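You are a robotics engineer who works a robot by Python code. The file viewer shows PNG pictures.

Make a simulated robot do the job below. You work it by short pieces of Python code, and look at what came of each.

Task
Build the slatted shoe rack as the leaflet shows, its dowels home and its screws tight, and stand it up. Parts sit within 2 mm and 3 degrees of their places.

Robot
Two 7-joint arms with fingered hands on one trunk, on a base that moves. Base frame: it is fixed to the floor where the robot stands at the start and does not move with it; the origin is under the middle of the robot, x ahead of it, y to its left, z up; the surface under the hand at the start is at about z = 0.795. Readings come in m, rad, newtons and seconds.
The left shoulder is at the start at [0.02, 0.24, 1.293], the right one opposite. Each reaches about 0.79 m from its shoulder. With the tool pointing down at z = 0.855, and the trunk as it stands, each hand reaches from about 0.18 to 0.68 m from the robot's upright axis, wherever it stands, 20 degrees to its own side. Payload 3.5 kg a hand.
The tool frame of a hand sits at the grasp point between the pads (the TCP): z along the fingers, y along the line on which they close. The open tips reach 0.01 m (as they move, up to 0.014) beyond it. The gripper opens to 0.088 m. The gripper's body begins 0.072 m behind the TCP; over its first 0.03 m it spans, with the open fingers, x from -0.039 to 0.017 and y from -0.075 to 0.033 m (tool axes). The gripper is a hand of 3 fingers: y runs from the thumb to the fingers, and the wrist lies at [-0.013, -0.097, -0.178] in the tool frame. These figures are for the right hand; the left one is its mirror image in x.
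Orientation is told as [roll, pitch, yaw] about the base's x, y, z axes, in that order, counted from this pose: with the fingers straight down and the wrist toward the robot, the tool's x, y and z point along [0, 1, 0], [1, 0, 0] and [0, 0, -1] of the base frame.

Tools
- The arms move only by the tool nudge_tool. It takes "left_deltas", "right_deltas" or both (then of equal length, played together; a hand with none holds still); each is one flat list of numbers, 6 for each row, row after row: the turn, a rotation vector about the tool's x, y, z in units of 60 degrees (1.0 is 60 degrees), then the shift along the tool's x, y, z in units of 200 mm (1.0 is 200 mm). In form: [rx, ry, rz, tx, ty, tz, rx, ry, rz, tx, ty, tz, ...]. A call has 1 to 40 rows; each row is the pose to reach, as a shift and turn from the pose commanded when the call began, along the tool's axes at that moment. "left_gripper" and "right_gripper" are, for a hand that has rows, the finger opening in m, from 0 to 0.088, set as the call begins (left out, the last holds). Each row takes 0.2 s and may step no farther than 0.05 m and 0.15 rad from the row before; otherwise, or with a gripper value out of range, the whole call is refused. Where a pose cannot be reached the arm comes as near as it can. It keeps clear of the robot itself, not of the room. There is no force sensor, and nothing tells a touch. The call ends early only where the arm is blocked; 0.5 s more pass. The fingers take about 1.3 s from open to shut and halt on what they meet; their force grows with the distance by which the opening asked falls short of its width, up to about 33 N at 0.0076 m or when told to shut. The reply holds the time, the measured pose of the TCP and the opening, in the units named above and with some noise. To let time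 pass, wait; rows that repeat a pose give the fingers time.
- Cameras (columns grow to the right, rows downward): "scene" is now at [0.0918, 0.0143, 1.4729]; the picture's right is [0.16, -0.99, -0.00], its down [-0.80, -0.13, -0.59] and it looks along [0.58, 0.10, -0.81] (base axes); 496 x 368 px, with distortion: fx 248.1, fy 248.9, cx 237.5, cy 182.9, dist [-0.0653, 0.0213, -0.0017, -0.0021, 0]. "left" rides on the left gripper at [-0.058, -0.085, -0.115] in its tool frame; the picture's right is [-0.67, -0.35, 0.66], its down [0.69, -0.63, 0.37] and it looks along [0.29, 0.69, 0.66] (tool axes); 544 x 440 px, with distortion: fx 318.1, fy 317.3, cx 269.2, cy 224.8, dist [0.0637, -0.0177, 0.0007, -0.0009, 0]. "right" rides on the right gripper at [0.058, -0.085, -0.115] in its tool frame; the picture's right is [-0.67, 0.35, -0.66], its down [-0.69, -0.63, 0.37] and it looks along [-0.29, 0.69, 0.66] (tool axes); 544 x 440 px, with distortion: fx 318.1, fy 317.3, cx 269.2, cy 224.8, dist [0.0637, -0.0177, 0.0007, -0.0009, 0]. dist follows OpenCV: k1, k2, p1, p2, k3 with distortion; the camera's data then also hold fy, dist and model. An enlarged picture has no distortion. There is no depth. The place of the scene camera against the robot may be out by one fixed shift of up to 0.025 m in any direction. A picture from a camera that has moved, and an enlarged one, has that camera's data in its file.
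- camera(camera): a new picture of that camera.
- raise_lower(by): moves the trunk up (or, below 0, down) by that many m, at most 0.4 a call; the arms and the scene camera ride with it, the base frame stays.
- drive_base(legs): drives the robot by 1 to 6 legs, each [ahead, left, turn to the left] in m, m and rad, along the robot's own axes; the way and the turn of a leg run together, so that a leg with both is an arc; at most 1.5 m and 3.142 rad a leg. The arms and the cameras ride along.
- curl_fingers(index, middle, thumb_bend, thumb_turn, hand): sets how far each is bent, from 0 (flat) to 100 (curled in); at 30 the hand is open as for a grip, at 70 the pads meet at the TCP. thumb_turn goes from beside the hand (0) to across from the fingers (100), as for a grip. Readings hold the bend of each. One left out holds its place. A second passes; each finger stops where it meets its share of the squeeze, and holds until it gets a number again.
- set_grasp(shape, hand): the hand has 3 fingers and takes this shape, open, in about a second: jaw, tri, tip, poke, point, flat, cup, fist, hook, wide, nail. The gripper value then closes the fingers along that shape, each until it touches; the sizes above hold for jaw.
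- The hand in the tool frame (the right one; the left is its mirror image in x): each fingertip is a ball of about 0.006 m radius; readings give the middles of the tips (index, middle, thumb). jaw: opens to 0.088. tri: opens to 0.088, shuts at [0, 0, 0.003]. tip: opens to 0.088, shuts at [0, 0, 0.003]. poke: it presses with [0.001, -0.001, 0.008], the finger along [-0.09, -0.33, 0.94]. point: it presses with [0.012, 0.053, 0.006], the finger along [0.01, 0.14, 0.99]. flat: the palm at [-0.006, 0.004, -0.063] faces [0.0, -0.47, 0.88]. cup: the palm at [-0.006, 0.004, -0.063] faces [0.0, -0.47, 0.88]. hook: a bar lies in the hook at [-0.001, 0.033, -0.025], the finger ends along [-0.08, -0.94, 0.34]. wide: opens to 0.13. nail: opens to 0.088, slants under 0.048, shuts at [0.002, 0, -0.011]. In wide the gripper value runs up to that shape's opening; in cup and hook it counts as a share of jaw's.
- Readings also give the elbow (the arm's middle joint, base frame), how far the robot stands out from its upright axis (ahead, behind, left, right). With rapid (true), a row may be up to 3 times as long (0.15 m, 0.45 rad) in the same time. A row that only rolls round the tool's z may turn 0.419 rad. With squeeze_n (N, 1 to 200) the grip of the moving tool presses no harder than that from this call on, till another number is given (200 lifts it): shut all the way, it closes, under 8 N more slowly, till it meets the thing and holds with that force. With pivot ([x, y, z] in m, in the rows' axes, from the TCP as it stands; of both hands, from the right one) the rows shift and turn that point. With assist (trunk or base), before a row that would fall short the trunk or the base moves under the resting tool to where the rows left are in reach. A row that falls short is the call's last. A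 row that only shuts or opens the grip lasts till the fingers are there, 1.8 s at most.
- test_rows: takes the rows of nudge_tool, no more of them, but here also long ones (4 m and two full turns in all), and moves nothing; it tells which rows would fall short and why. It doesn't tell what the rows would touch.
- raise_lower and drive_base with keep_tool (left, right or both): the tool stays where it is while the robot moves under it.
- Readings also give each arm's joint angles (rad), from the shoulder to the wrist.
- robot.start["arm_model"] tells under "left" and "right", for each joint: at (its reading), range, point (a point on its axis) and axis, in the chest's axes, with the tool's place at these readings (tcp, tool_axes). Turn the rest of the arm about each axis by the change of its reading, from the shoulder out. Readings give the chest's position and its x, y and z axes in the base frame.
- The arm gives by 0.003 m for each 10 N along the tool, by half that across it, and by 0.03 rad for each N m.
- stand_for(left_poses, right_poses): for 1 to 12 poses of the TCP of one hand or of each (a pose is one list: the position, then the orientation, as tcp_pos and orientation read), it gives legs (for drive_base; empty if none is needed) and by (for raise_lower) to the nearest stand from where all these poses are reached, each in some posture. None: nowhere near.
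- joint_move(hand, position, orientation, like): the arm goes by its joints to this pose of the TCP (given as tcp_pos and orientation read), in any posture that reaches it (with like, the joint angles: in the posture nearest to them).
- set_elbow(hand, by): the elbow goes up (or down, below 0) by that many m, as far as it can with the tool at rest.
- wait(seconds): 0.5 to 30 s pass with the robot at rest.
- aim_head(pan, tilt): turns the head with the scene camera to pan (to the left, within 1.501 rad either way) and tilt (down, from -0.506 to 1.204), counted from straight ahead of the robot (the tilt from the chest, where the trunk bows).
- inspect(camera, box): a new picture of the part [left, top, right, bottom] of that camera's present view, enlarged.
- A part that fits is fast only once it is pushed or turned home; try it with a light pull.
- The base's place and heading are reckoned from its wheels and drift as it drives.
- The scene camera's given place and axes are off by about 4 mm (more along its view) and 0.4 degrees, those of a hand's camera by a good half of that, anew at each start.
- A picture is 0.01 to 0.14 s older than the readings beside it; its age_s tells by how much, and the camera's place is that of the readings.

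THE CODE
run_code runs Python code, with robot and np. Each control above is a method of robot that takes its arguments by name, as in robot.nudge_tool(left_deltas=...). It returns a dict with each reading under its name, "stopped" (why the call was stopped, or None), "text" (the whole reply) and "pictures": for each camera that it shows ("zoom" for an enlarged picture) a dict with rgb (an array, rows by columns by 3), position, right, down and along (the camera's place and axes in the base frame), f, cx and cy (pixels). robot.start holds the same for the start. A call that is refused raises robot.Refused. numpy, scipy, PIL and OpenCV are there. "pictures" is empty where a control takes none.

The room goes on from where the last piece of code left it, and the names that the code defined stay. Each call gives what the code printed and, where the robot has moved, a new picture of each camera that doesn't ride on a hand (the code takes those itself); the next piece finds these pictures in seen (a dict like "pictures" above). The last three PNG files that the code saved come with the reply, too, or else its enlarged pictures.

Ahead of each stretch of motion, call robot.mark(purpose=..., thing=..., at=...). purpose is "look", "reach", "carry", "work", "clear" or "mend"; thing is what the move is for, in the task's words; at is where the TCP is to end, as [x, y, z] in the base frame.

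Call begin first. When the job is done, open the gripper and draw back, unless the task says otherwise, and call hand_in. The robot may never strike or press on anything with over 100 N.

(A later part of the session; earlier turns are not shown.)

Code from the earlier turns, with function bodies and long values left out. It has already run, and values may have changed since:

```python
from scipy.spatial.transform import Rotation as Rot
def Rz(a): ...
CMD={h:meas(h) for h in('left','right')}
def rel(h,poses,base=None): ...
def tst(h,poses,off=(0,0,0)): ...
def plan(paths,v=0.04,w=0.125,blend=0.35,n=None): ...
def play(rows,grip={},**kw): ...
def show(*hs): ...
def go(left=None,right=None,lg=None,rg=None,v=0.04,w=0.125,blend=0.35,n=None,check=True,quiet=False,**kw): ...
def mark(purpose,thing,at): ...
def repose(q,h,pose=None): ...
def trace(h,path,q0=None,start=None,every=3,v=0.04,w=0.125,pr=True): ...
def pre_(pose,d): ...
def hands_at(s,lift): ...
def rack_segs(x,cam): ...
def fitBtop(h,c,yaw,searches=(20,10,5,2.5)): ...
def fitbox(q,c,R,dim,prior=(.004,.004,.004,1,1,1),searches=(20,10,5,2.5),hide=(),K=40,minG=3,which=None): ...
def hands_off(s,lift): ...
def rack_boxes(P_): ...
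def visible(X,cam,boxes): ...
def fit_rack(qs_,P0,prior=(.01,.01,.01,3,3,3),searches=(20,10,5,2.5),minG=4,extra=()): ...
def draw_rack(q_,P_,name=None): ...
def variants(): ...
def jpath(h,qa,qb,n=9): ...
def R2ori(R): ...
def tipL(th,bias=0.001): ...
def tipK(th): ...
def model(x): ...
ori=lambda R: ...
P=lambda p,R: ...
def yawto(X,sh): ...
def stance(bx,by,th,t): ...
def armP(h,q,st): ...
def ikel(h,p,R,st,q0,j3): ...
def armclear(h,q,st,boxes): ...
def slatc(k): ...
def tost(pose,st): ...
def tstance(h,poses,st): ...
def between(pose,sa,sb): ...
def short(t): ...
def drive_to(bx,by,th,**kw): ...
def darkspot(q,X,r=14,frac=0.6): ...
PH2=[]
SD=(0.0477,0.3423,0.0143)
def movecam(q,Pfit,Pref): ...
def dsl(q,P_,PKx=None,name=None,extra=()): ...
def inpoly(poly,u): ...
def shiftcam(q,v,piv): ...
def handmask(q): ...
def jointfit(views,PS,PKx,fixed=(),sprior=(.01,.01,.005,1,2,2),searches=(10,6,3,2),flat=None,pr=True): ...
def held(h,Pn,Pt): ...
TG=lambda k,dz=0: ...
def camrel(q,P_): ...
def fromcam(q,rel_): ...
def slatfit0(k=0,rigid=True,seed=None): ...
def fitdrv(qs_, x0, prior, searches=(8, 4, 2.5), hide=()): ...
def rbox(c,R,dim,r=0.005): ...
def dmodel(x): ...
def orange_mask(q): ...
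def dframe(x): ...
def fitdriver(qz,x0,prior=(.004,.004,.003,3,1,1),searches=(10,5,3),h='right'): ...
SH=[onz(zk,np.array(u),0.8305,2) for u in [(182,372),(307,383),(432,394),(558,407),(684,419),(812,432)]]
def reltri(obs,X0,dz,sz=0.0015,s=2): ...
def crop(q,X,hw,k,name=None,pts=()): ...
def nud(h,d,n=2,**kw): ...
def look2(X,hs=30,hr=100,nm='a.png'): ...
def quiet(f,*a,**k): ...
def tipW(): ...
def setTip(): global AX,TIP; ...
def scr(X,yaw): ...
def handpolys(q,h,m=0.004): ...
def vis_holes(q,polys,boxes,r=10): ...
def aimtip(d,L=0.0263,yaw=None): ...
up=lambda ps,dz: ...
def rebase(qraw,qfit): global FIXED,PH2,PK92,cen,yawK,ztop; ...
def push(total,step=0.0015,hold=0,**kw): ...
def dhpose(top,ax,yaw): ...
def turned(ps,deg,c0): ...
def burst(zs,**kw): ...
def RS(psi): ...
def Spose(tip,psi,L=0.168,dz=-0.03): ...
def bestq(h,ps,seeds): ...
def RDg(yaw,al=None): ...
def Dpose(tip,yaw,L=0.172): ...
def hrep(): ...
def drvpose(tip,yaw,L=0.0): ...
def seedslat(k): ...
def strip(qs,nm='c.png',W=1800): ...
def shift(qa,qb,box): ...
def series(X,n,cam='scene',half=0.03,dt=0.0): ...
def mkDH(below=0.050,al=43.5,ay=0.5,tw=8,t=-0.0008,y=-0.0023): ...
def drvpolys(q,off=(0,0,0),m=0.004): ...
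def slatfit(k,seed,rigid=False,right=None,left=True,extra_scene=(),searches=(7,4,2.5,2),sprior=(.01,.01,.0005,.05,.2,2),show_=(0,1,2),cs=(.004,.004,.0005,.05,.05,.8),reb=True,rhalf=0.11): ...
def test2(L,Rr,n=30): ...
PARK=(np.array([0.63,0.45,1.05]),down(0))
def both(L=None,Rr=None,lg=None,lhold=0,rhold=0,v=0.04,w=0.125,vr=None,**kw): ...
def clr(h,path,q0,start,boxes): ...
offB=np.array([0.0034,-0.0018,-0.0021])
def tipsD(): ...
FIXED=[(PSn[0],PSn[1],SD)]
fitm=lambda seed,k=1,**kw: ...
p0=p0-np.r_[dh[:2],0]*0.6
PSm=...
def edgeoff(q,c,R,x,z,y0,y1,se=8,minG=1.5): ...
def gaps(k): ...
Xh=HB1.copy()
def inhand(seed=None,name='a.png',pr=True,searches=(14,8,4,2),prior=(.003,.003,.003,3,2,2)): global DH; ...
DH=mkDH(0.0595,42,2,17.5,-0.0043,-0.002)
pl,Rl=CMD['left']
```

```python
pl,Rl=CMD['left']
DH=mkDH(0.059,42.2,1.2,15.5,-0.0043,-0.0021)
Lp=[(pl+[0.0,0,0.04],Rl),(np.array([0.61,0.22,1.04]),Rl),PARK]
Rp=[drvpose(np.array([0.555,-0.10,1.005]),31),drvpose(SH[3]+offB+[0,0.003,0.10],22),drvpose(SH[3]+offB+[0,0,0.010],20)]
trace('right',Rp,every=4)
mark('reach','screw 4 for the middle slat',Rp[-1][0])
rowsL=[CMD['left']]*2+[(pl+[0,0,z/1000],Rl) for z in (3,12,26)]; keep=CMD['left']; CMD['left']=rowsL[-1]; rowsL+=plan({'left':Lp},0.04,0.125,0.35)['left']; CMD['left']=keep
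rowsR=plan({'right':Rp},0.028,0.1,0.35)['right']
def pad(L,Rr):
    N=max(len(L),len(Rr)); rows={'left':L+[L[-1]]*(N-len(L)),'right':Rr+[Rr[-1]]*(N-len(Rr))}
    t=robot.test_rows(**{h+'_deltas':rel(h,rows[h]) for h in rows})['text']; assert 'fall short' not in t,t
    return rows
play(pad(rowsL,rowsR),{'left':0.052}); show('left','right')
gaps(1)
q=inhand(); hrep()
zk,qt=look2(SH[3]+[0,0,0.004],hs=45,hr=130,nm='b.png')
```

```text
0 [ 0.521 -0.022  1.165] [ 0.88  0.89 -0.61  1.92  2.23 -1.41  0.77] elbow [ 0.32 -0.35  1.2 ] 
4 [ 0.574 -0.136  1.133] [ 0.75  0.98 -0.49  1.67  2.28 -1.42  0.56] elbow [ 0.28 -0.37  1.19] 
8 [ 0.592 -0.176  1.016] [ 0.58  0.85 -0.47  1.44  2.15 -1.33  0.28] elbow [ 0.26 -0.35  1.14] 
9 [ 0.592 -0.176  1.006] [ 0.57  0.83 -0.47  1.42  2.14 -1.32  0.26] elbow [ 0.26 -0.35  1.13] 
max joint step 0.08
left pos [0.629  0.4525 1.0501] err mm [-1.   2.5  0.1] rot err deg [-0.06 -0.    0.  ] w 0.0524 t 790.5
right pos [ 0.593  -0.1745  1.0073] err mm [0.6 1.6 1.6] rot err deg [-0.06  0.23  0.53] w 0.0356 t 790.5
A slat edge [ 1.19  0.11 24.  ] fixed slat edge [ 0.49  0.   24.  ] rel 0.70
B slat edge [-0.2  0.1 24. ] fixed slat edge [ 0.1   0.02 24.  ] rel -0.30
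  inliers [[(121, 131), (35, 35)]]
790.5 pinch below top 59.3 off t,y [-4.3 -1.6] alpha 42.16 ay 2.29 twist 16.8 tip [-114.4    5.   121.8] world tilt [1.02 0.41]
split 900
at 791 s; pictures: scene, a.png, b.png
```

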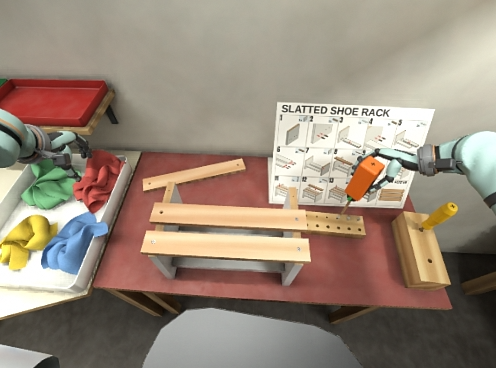

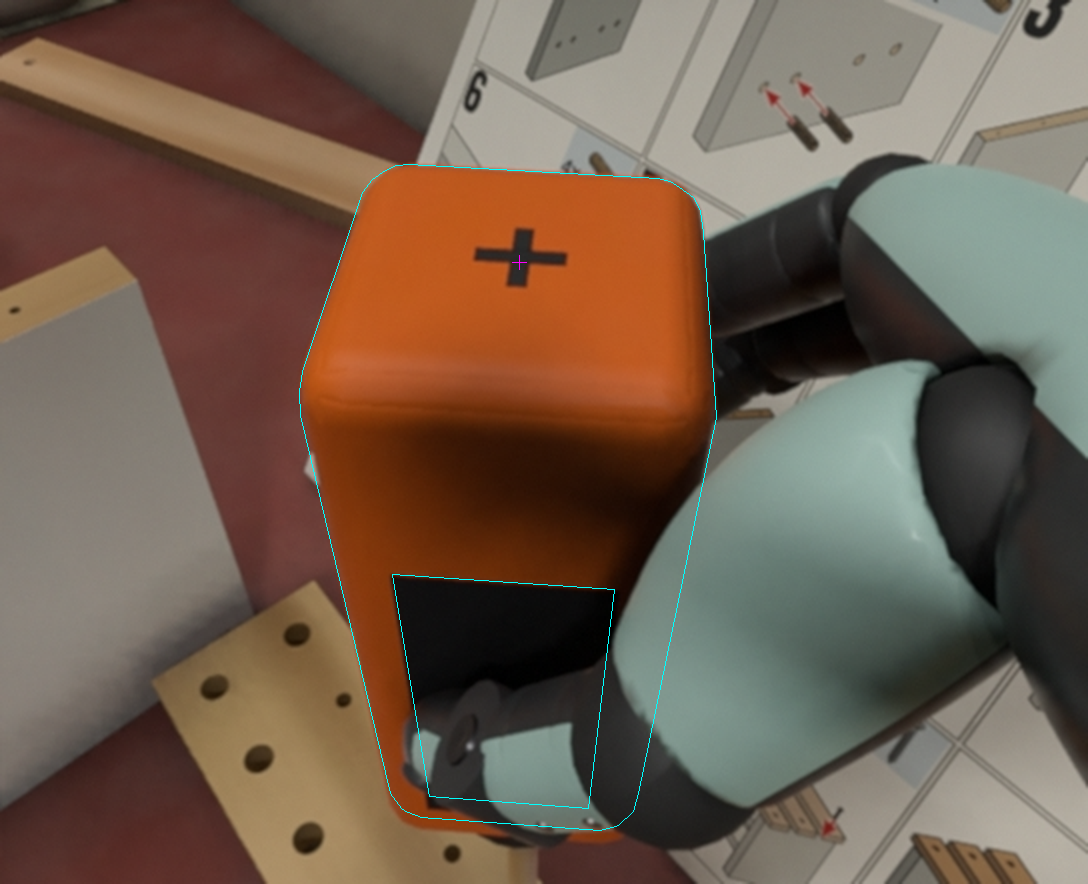

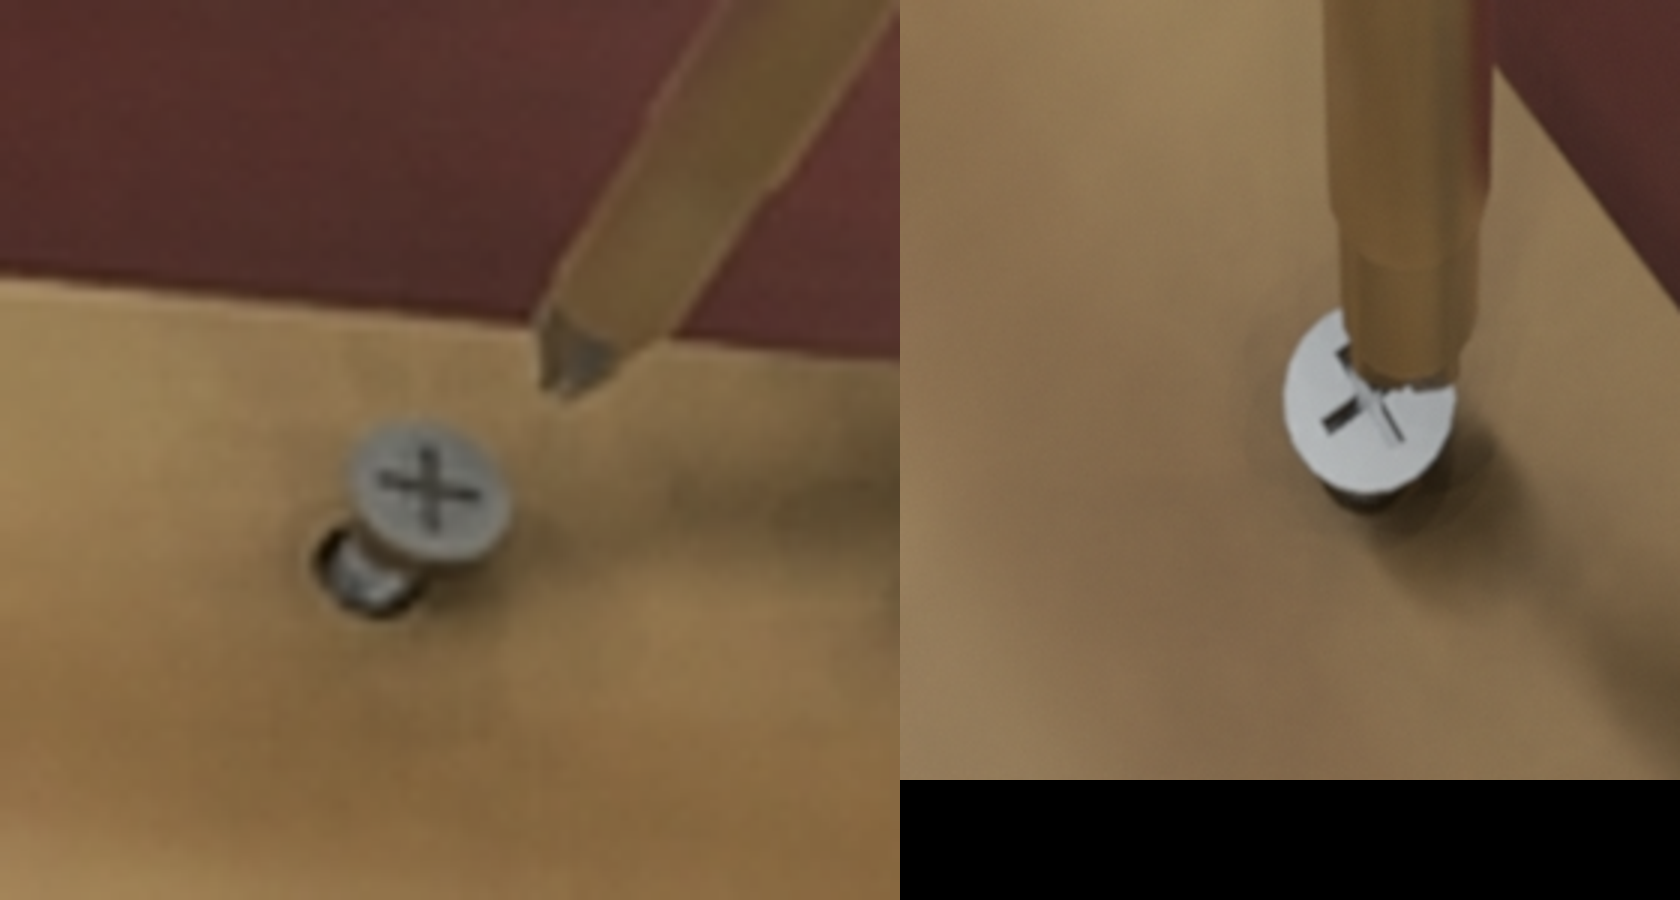

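```python
dl=reltri([(zk,(430,488),(560,390),6),(qt,(470,400),(506,372),8)],SH[3],0.010,sz=0.002,s=1)
p,R=CMD['right']; go(right=[(p-dl+[0,0,0.0022],R)],n=2)
zk,qt=look2(SH[3]+[0,0,0.002],hs=30,hr=90,nm='b.png')
PS_front=FIXED[0]
PSm,Q,qraw=slatfit(1,PSm,left=False,extra_scene=[(PH2[0]+[0.03,0,0],0.09,12),(PH2[1]+[0.03,0,0],0.09,12),(PH2[4]+[0.03,0,0],0.09,12)],searches=(12,7,4,2.5,2),show_=(3,))
```

```text
delta mm [-0.53 -2.59 11.04] res [-0.2 -0.2  0.   0.4  0.5]
right pos [ 0.5925 -0.1717  0.9981] err mm [-0.4  1.8  1.2] rot err deg [-0.06  0.23  0.53] w 0.0356 t 791.3
split 900
inl 1551 / 1555 slat [0.5273 0.1382 0.9739] rot [-0.03 -0.52 -0.15] {'s': [0.75, -0.39, -0.64, -0.01, 0.03, 0.13]}
holes used [1, 2, 0, 1, 1]
A err mm [1.1 0.1 0.2] B err mm [0.3 0.1 0. ]
at 791 s; pictures: scene, b.png, a.png
```

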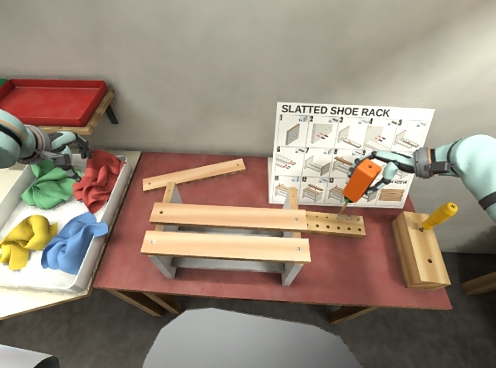

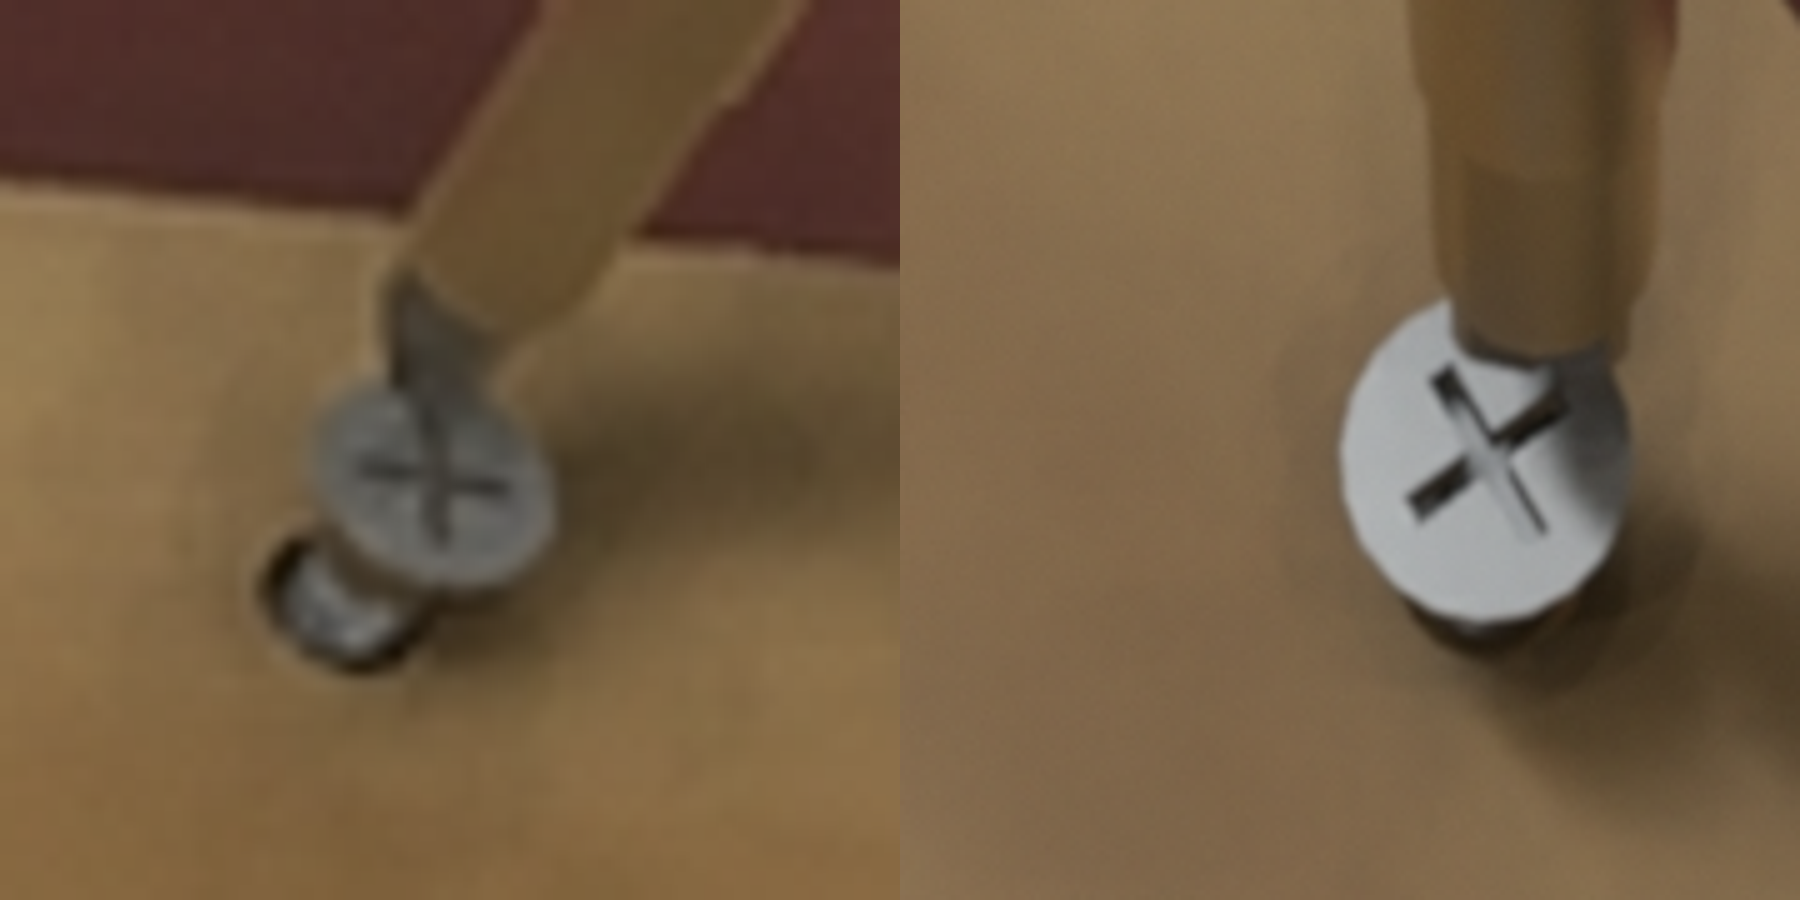

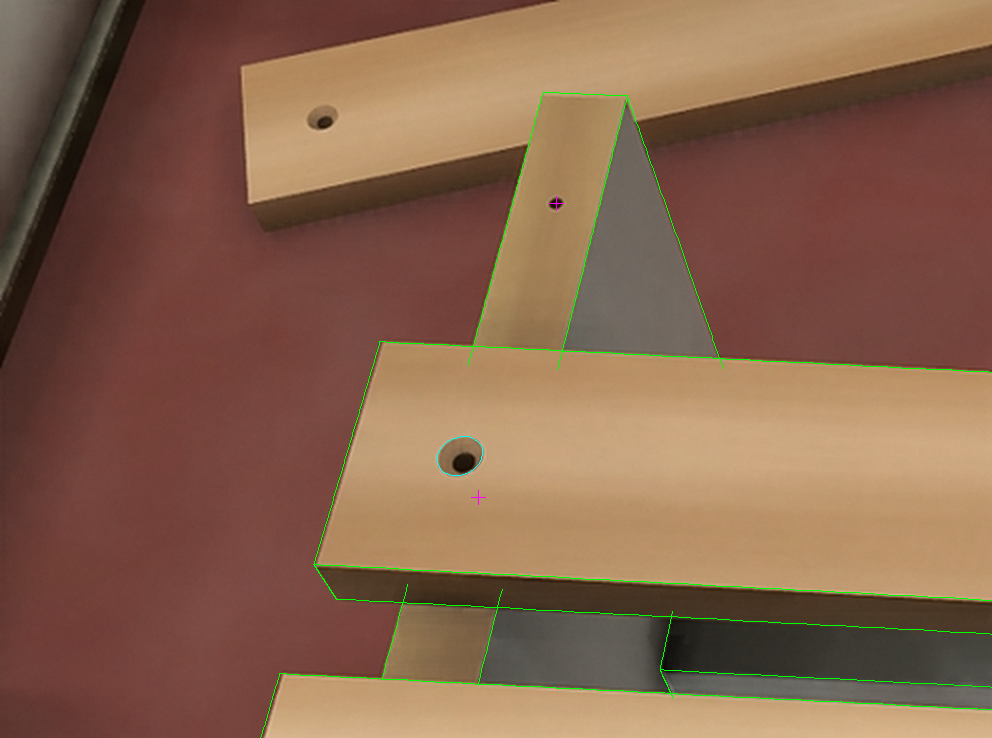

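```python
FIXED=[PS_front,(PSm[0],PSm[1],SD)]; rebase(qraw,Q[0]); PS_front,PS_mid=FIXED
dl=reltri([(zk,(433,477),(428,392),6),(qt,(587,456),(645,335),8)],SH[3],0.002,sz=0.001,s=1)
p,R=CMD['right']; go(right=[(p-dl*[0.85,0.85,1]+[0,0,0.0015],R)],n=2)
zk,qt=look2(SH[3]+[0,0,0.002],hs=30,hr=90,nm='b.png')
```

```text
rack moved [-0.5 -0.2  0. ] yaw -5.99
delta mm [2.45 0.28 2.03] res [-0.8 -1.5 -0.5  1.5  0. ]
right pos [ 0.5911 -0.1723  0.9963] err mm [ 0.3  1.5 -0.1] rot err deg [-0.06  0.23  0.53] w 0.0355 t 792.1
split 900
at 792 s; pictures: scene, b.png
```

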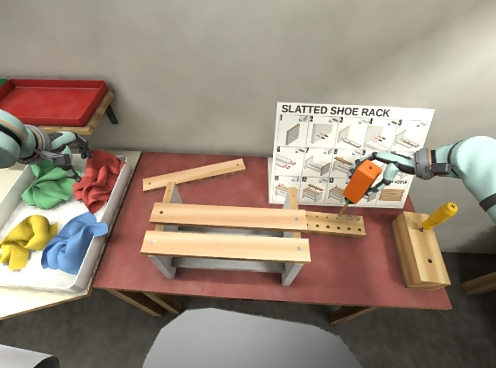

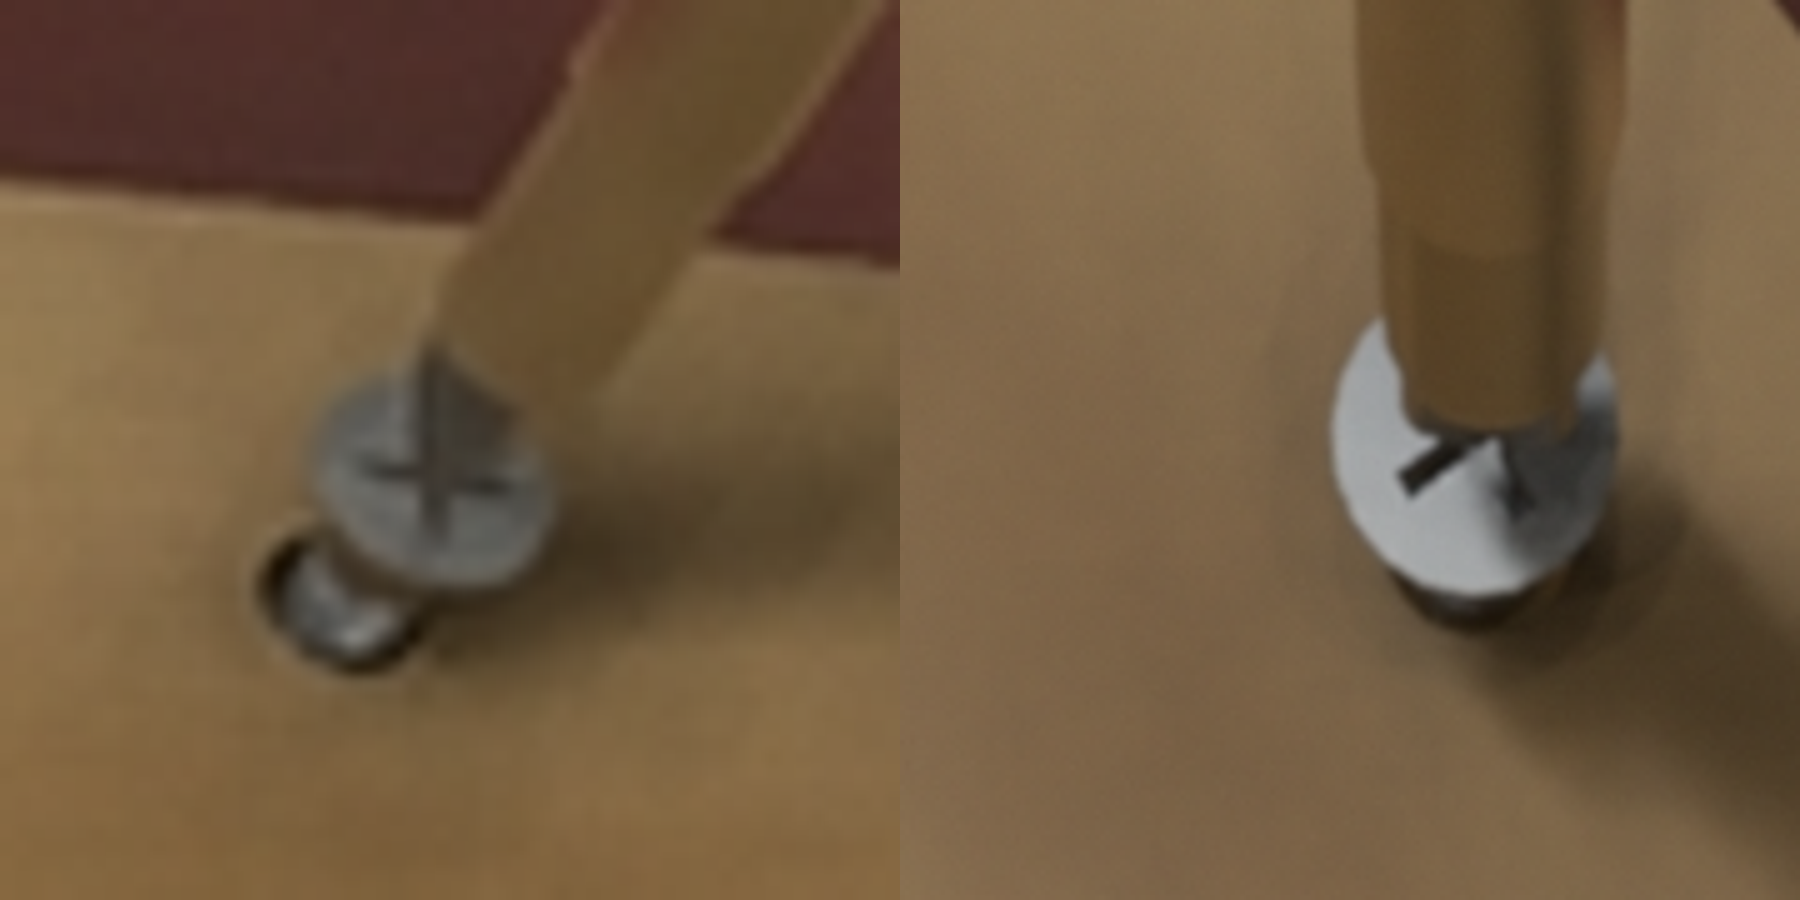

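```python
p,R=CMD['right']; HA1=PS_mid[0]+PS_mid[1]@[0,0.14975,0.00715]
mark('carry','screw 4 for the middle slat',drvpose(HA1+[0,0,0.01],40,0.0263)[0])
play({'right':[(p+[-0.0003,0.0002,z/1000],R) for z in (-2,-4.5,-5.2,-5.2,-2,5,14,24,34)]}); show('right')
q=inhand(); hrep()
zk,qt=look2(SH[3]+[0,0,0.025],hs=75,hr=150,nm='b.png')
offA=np.array([0.0095,-0.006,-0.006])
Rp=[drvpose(SH[3]+[0.003,0.01,0.19],22),drvpose(np.array([0.575,0.0,1.045]),32),drvpose(HA1+offA+[0.005,-0.04,0.04],40,0.0263),drvpose(HA1+offA+[0,0,0.010],40,0.0263)]
q_,_=trace('right',Rp,every=4); print(tst('right',Rp))
```

```text
right pos [ 0.5925 -0.1729  1.0286] err mm [ 2.   0.7 -1.8] rot err deg [-0.06  0.23  0.53] w 0.0355 t 794.9
  inliers [[(127, 130), (25, 33)]]
794.9 pinch below top 59.1 off t,y [-4.5 -1.8] alpha 41.32 ay 3.12 twist 17.8 tip [-112.9    7.2  123.4] world tilt [1.51 1.48]
split 900
0 [ 0.591 -0.173  1.044] [ 0.61  0.89 -0.47  1.5   2.16 -1.34  0.36] elbow [ 0.26 -0.36  1.15] 
4 [ 0.589 -0.139  1.183] [ 0.88  1.01 -0.51  1.64  2.31 -1.48  0.7 ] elbow [ 0.3  -0.37  1.22] 
8 [0.574 0.019 1.21 ] [ 1.1   0.77 -0.69  1.77  2.14 -1.39  0.96] elbow [ 0.37 -0.32  1.23] 
12 [0.562 0.18  1.21 ] [ 1.29  0.4  -0.85  1.65  1.91 -1.29  1.11] elbow [ 0.43 -0.21  1.24] 
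16 [0.552 0.285 1.179] [ 1.35  0.12 -0.94  1.43  1.75 -1.18  1.1 ] elbow [ 0.45 -0.12  1.23] 
max joint step 0.11
every row is in reach
at 795 s; pictures: scene, a.png, b.png
```

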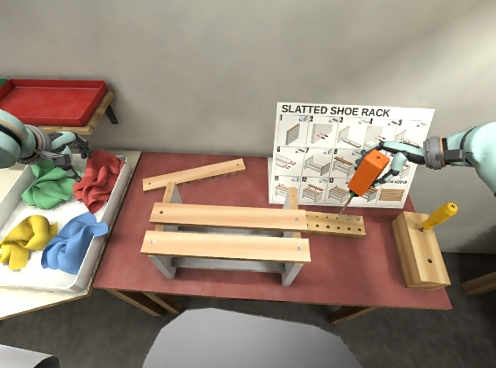

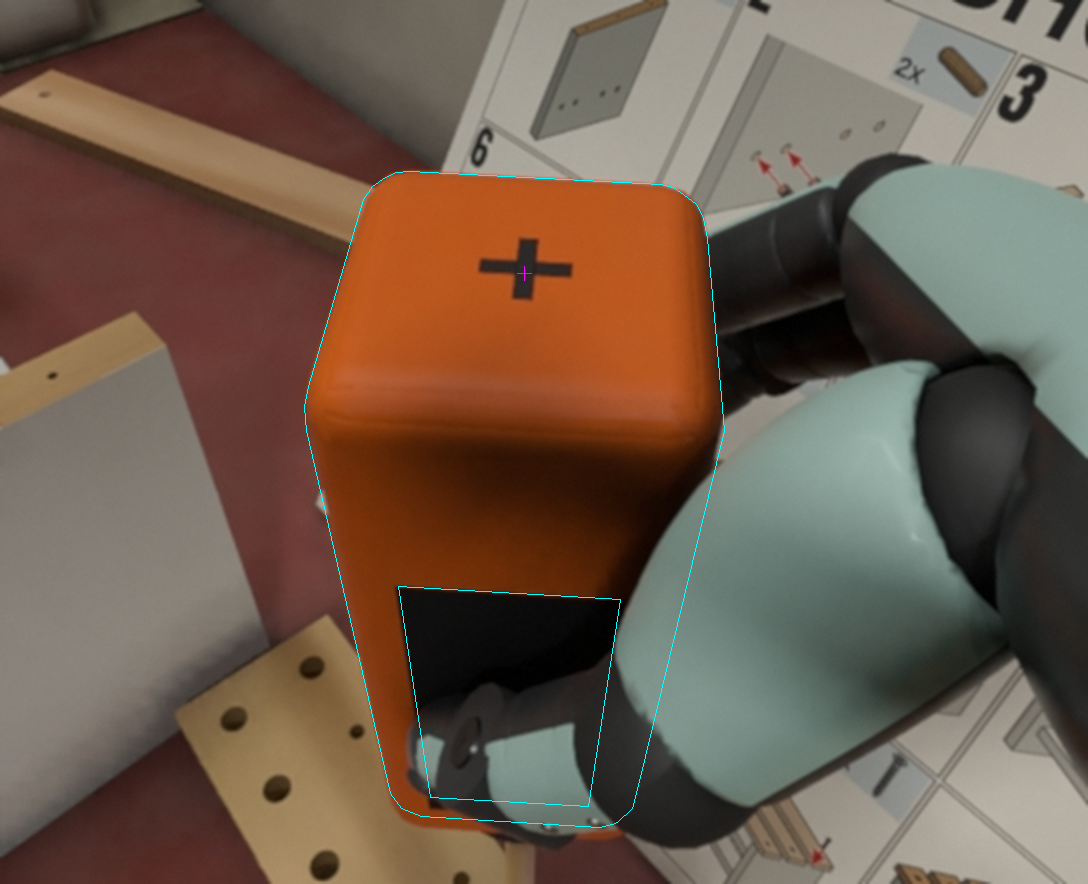

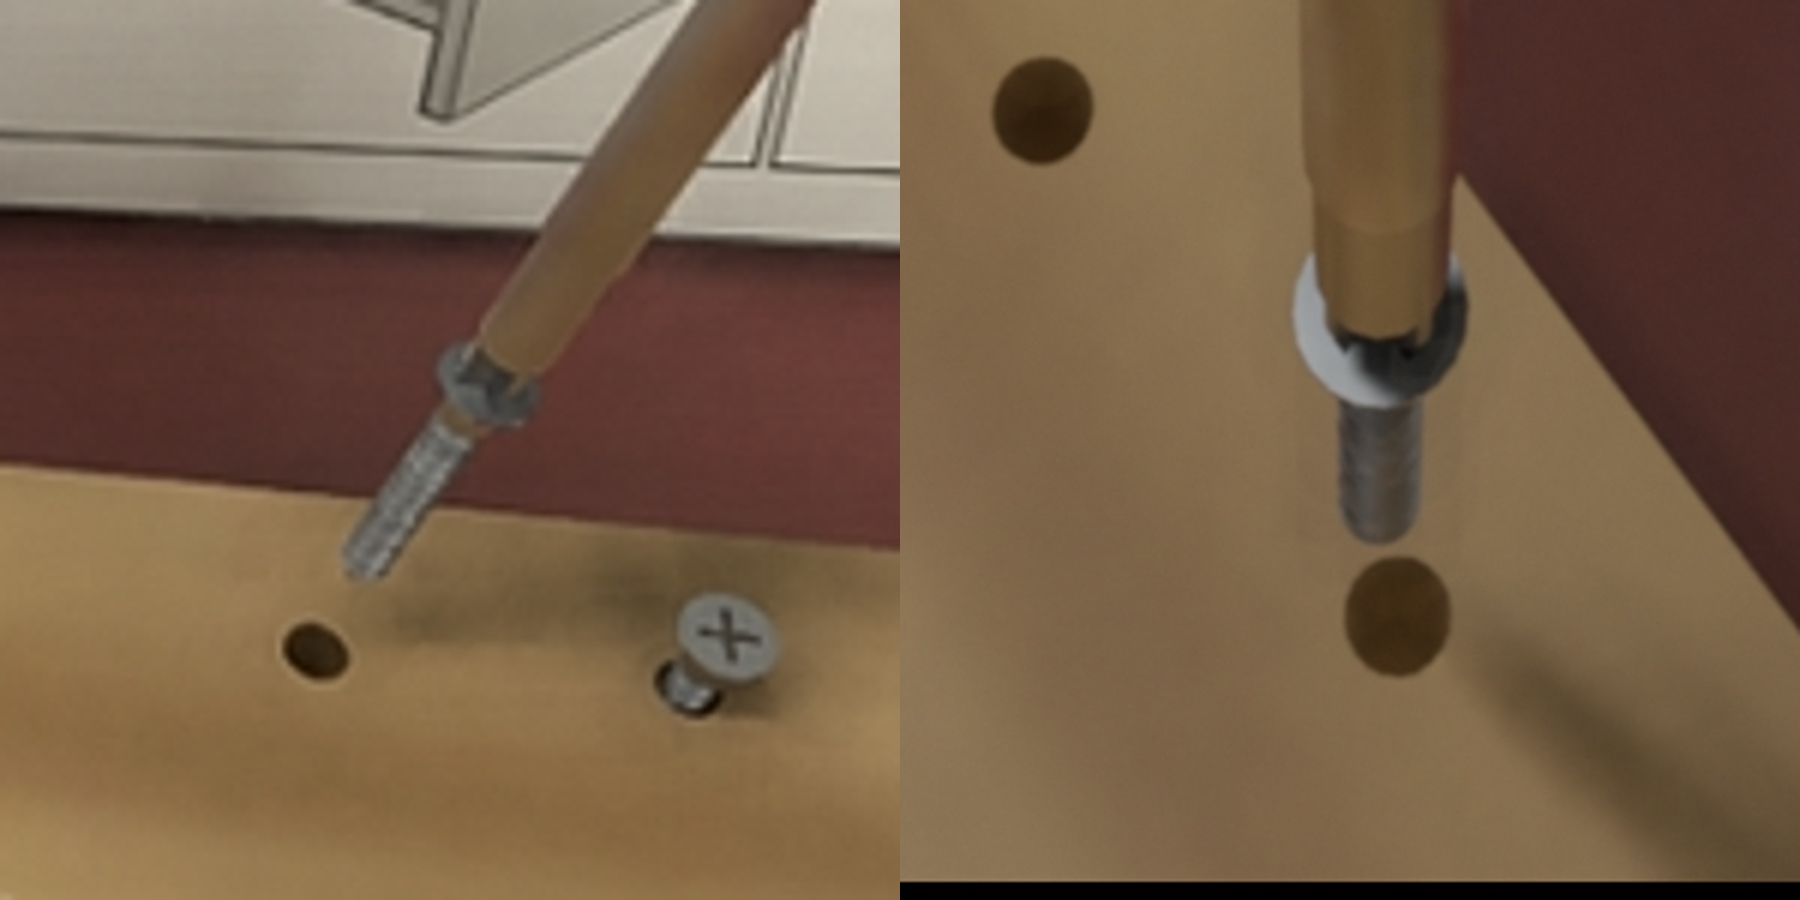

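```python
DH=mkDH(0.059,41.3,2.0,16,-0.0045,-0.002)
Rp=[drvpose(SH[3]+[0.003,0.01,0.19],22),drvpose(np.array([0.575,0.0,1.045]),32),drvpose(HA1+offA+[0.005,-0.04,0.04],40,0.0263),drvpose(HA1+offA+[0,0,0.010],40,0.0263)]
go(right=Rp,v=0.032)
q=inhand(); hrep()
zk,qt=look2(HA1+[0,0,0.010],hs=75,hr=150,nm='b.png')
```

```text
right pos [0.5503 0.2845 1.1781] err mm [-1.5 -0.3 -0.6] rot err deg [-0.14  0.27  0.15] w 0.0354 t 800.3
  inliers [[(129, 130), (18, 26)]]
800.3 pinch below top 58.4 off t,y [-4.7 -2. ] alpha 38.39 ay 2.08 twist 14.7 tip [-107.2    4.   129.5] world tilt [-1.81  2.29]
split 900
at 800 s; pictures: scene, a.png, b.png
```

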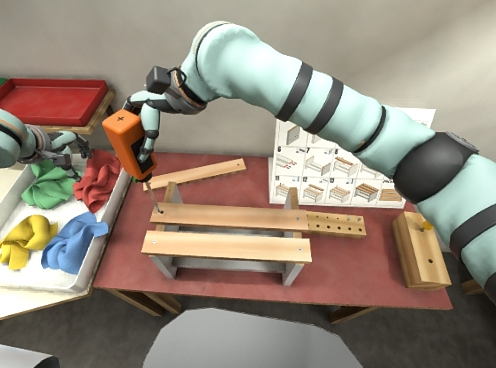

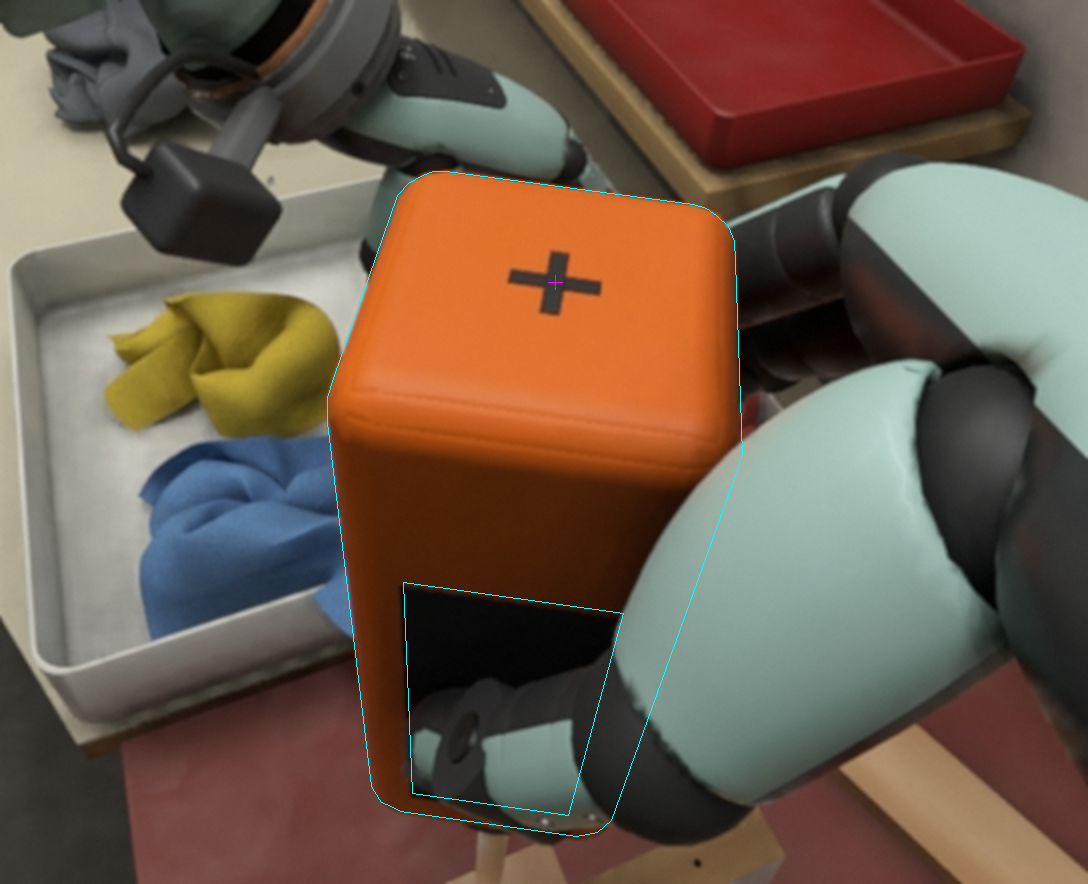

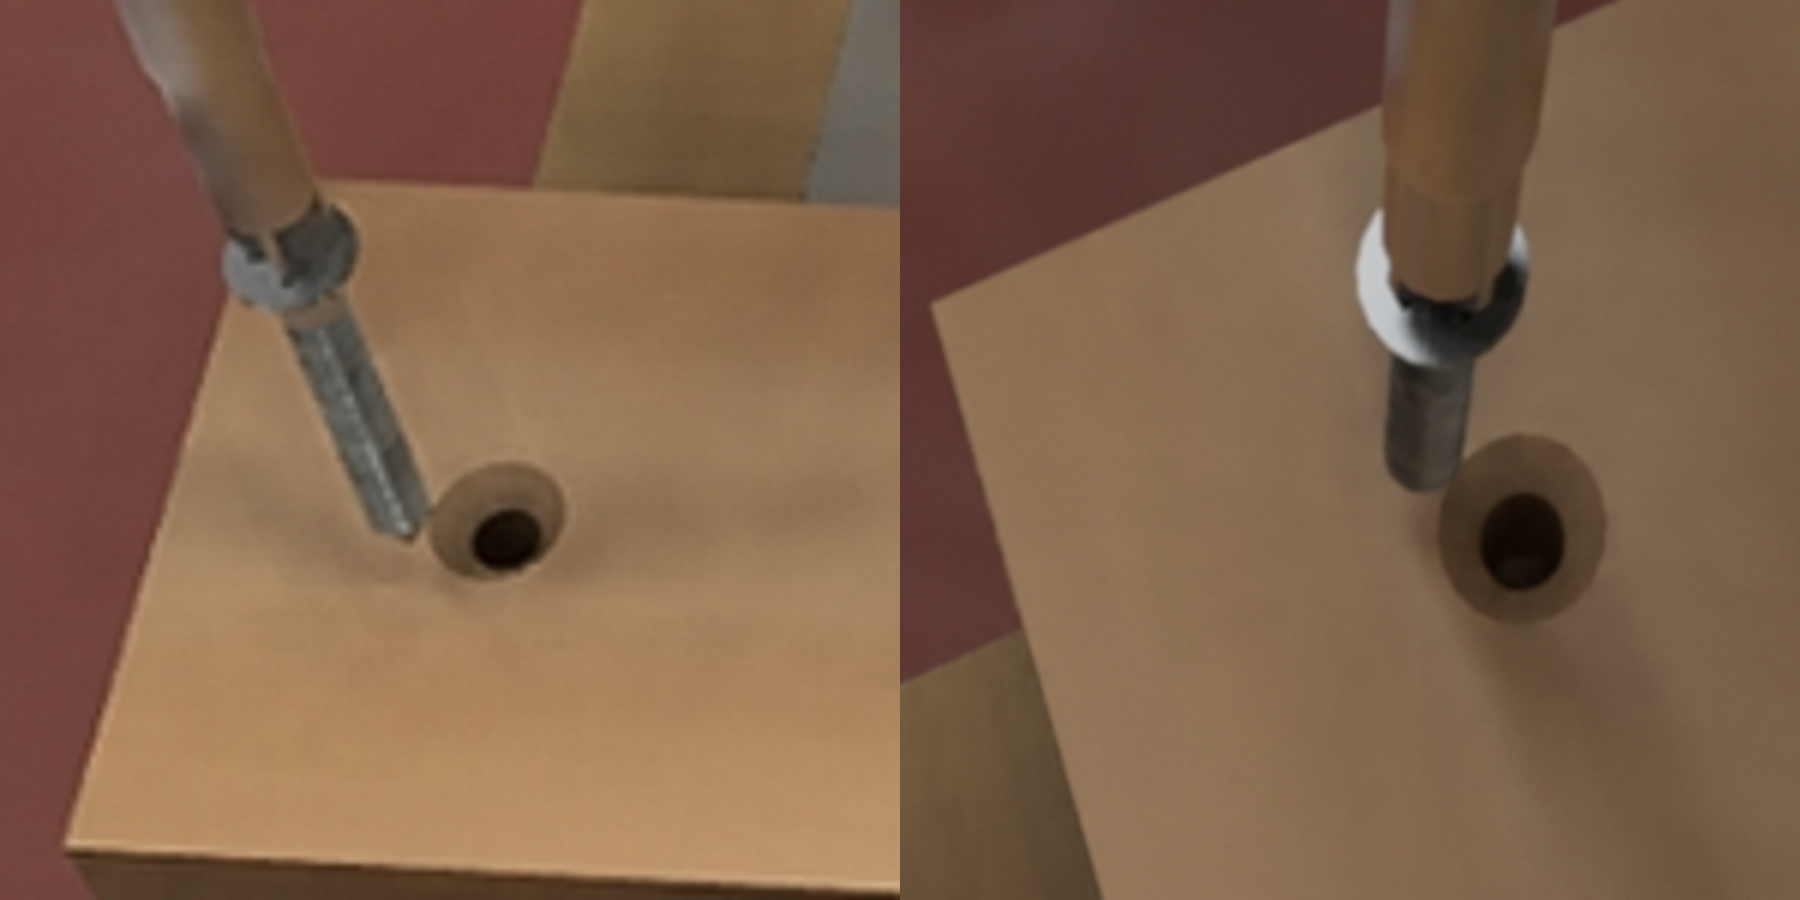

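```python
dl=reltri([(zk,(498,521),(398,515),3),(qt,(622,528),(525,451),4)],HA1,0.008,sz=0.003,s=1)
go(right=[aimtip(-dl+[0,0,0.004])],n=3)
q=inhand(); hrep(); tipsD()
zk,qt=look2(HA1+[0,0,0.008],hs=64,hr=150,nm='b.png')
```

```text
delta mm [-3.51  3.74  7.36] res [ 0.7 -0.1 -0.5 -0.5 -0.2]
right pos [0.5478 0.2897 1.175 ] err mm [-1.3  0.9 -0.4] rot err deg [-0.1   0.12  0.09] w 0.0349 t 801.4
  inliers [[(128, 128), (11, 20)]]
801.4 pinch below top 58.0 off t,y [-4.6 -1.8] alpha 38.60 ay 2.43 twist 14.8 tip [-107.8    5.2  129.4] world tilt [0.41 0.06]
tips in driver frame (normal, sideways, along) mm [[25.3, 4.5, -53.7], [26.5, -7.8, -65.2], [-24.8, 6.6, -58.8]]
split 896
at 801 s; pictures: scene, a.png, b.png
```

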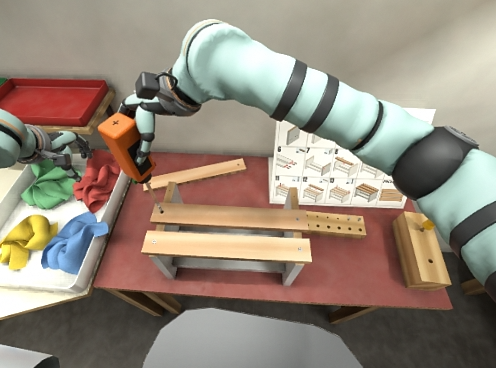

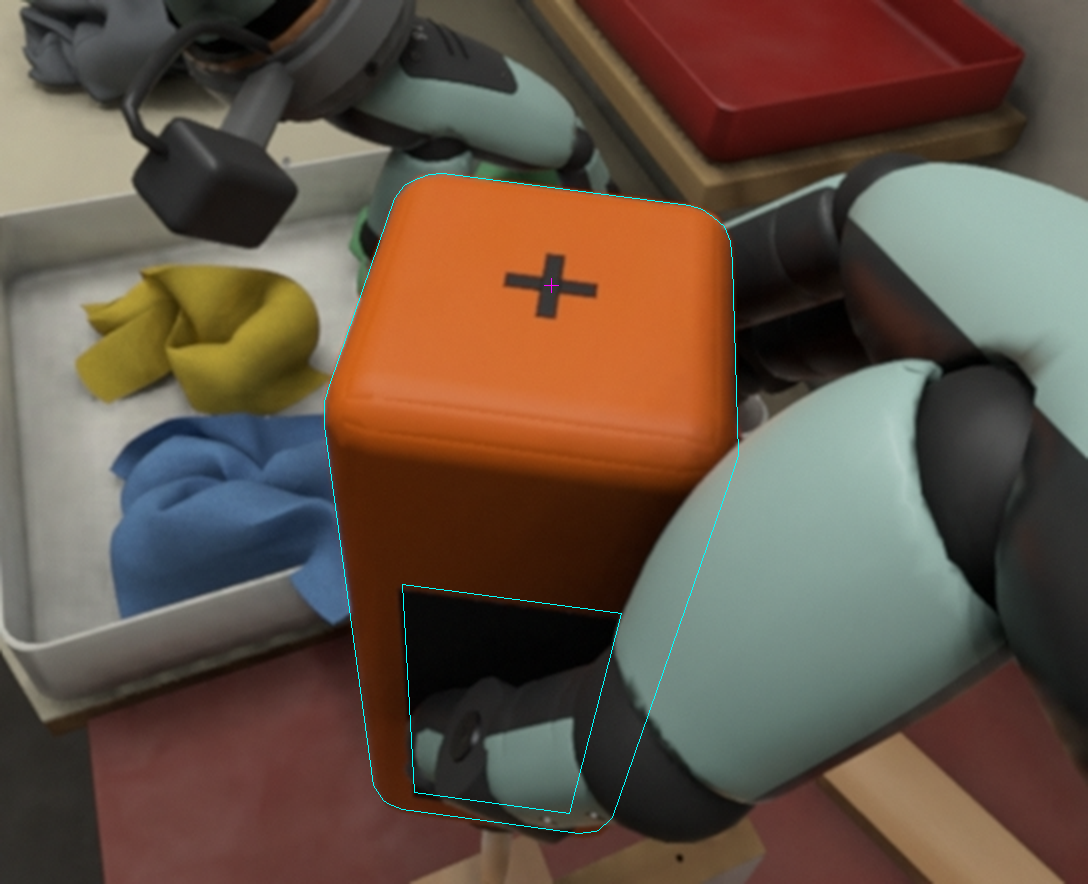

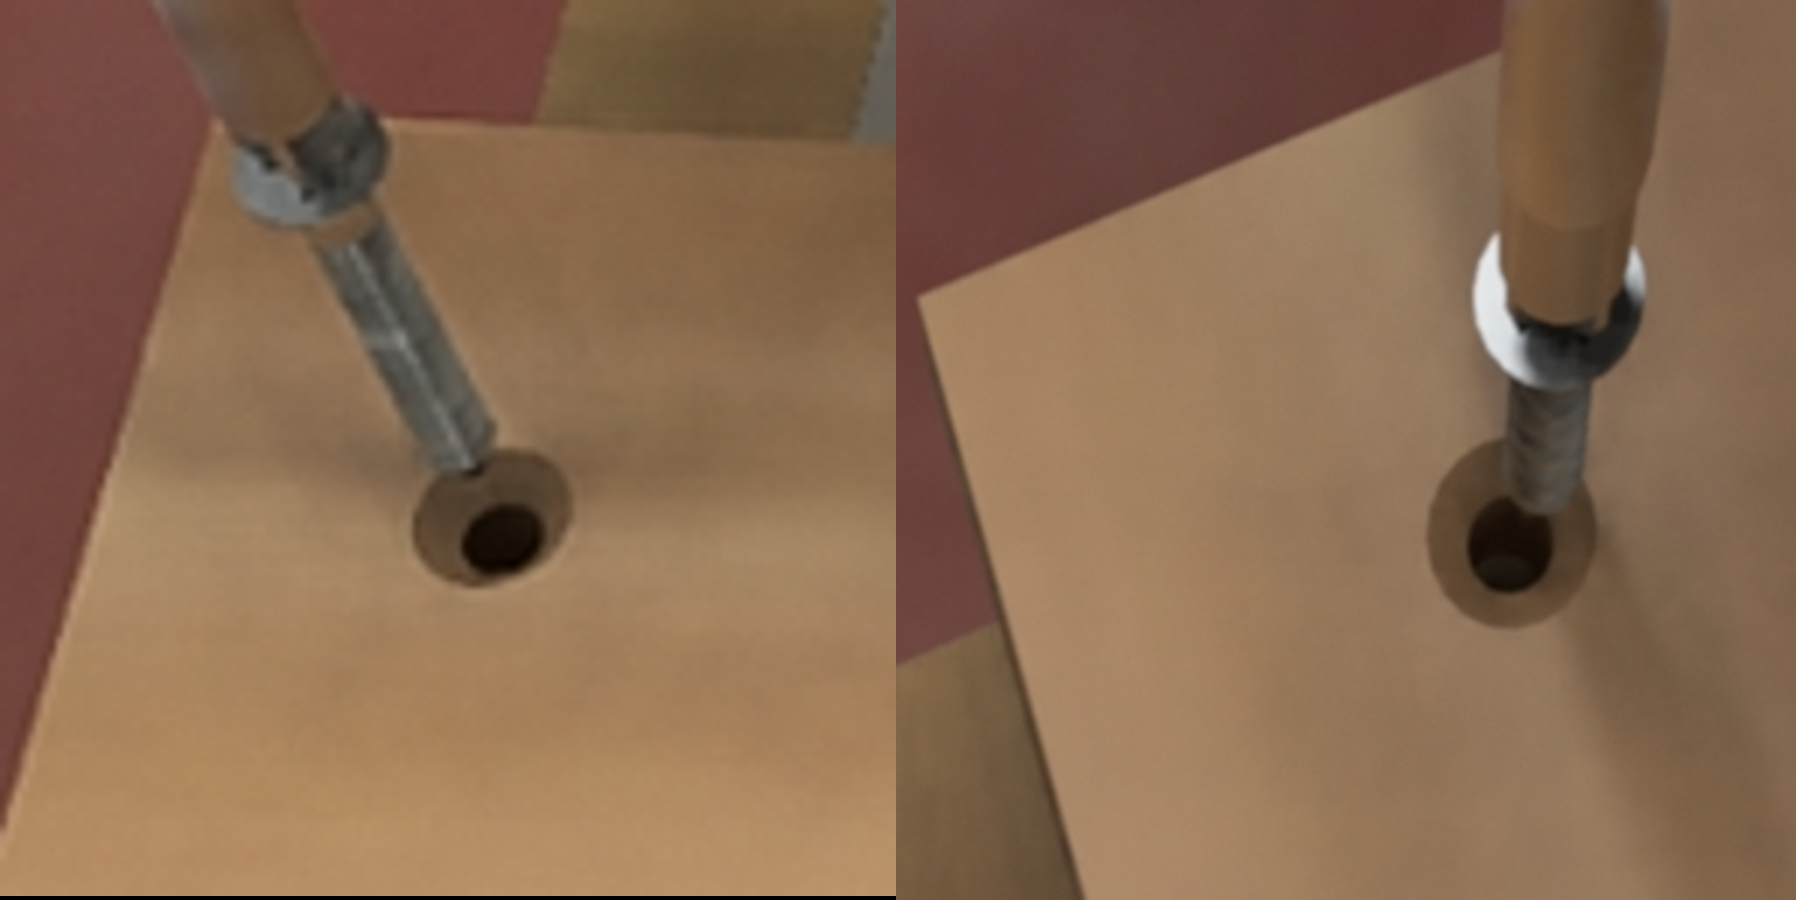

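```python
dl=reltri([(zk,(492,517),(461,440),3),(qt,(615,533),(649,472),4)],HA1,0.004,sz=0.0015,s=1)
p,R=CMD['right']; pc=p-dl+[-0.0003,0,0]
mark('work','screw 4 in the middle slat',pc-[0,0,0.035])
play({'right':[(pc+[0,0,z/1000],R) for z in (3,0.5,-2,-6,-10,-14)]}); show('right')
q=inhand(); hrep()
zk,qt=look2(HA1+[0,0,0.008],hs=64,hr=150,nm='b.png')
```

```text
delta mm [2.   0.69 4.74] res [ 0.2  0.1 -0.1 -0.2  0.5]
right pos [0.5437 0.2881 1.1645] err mm [-3.1  0.   7.8] rot err deg [ 0.33 -0.04  0.14] w 0.0364 t 803.1
  inliers [[(36, 42)]]
803.1 pinch below top 54.0 off t,y [-2.9 -0.1] alpha 38.47 ay 2.18 twist 17.6 tip [-108.6    6.4  133.8] world tilt [0.13 0.01]
split 896
at 806 s; pictures: scene, a.png, b.png
```

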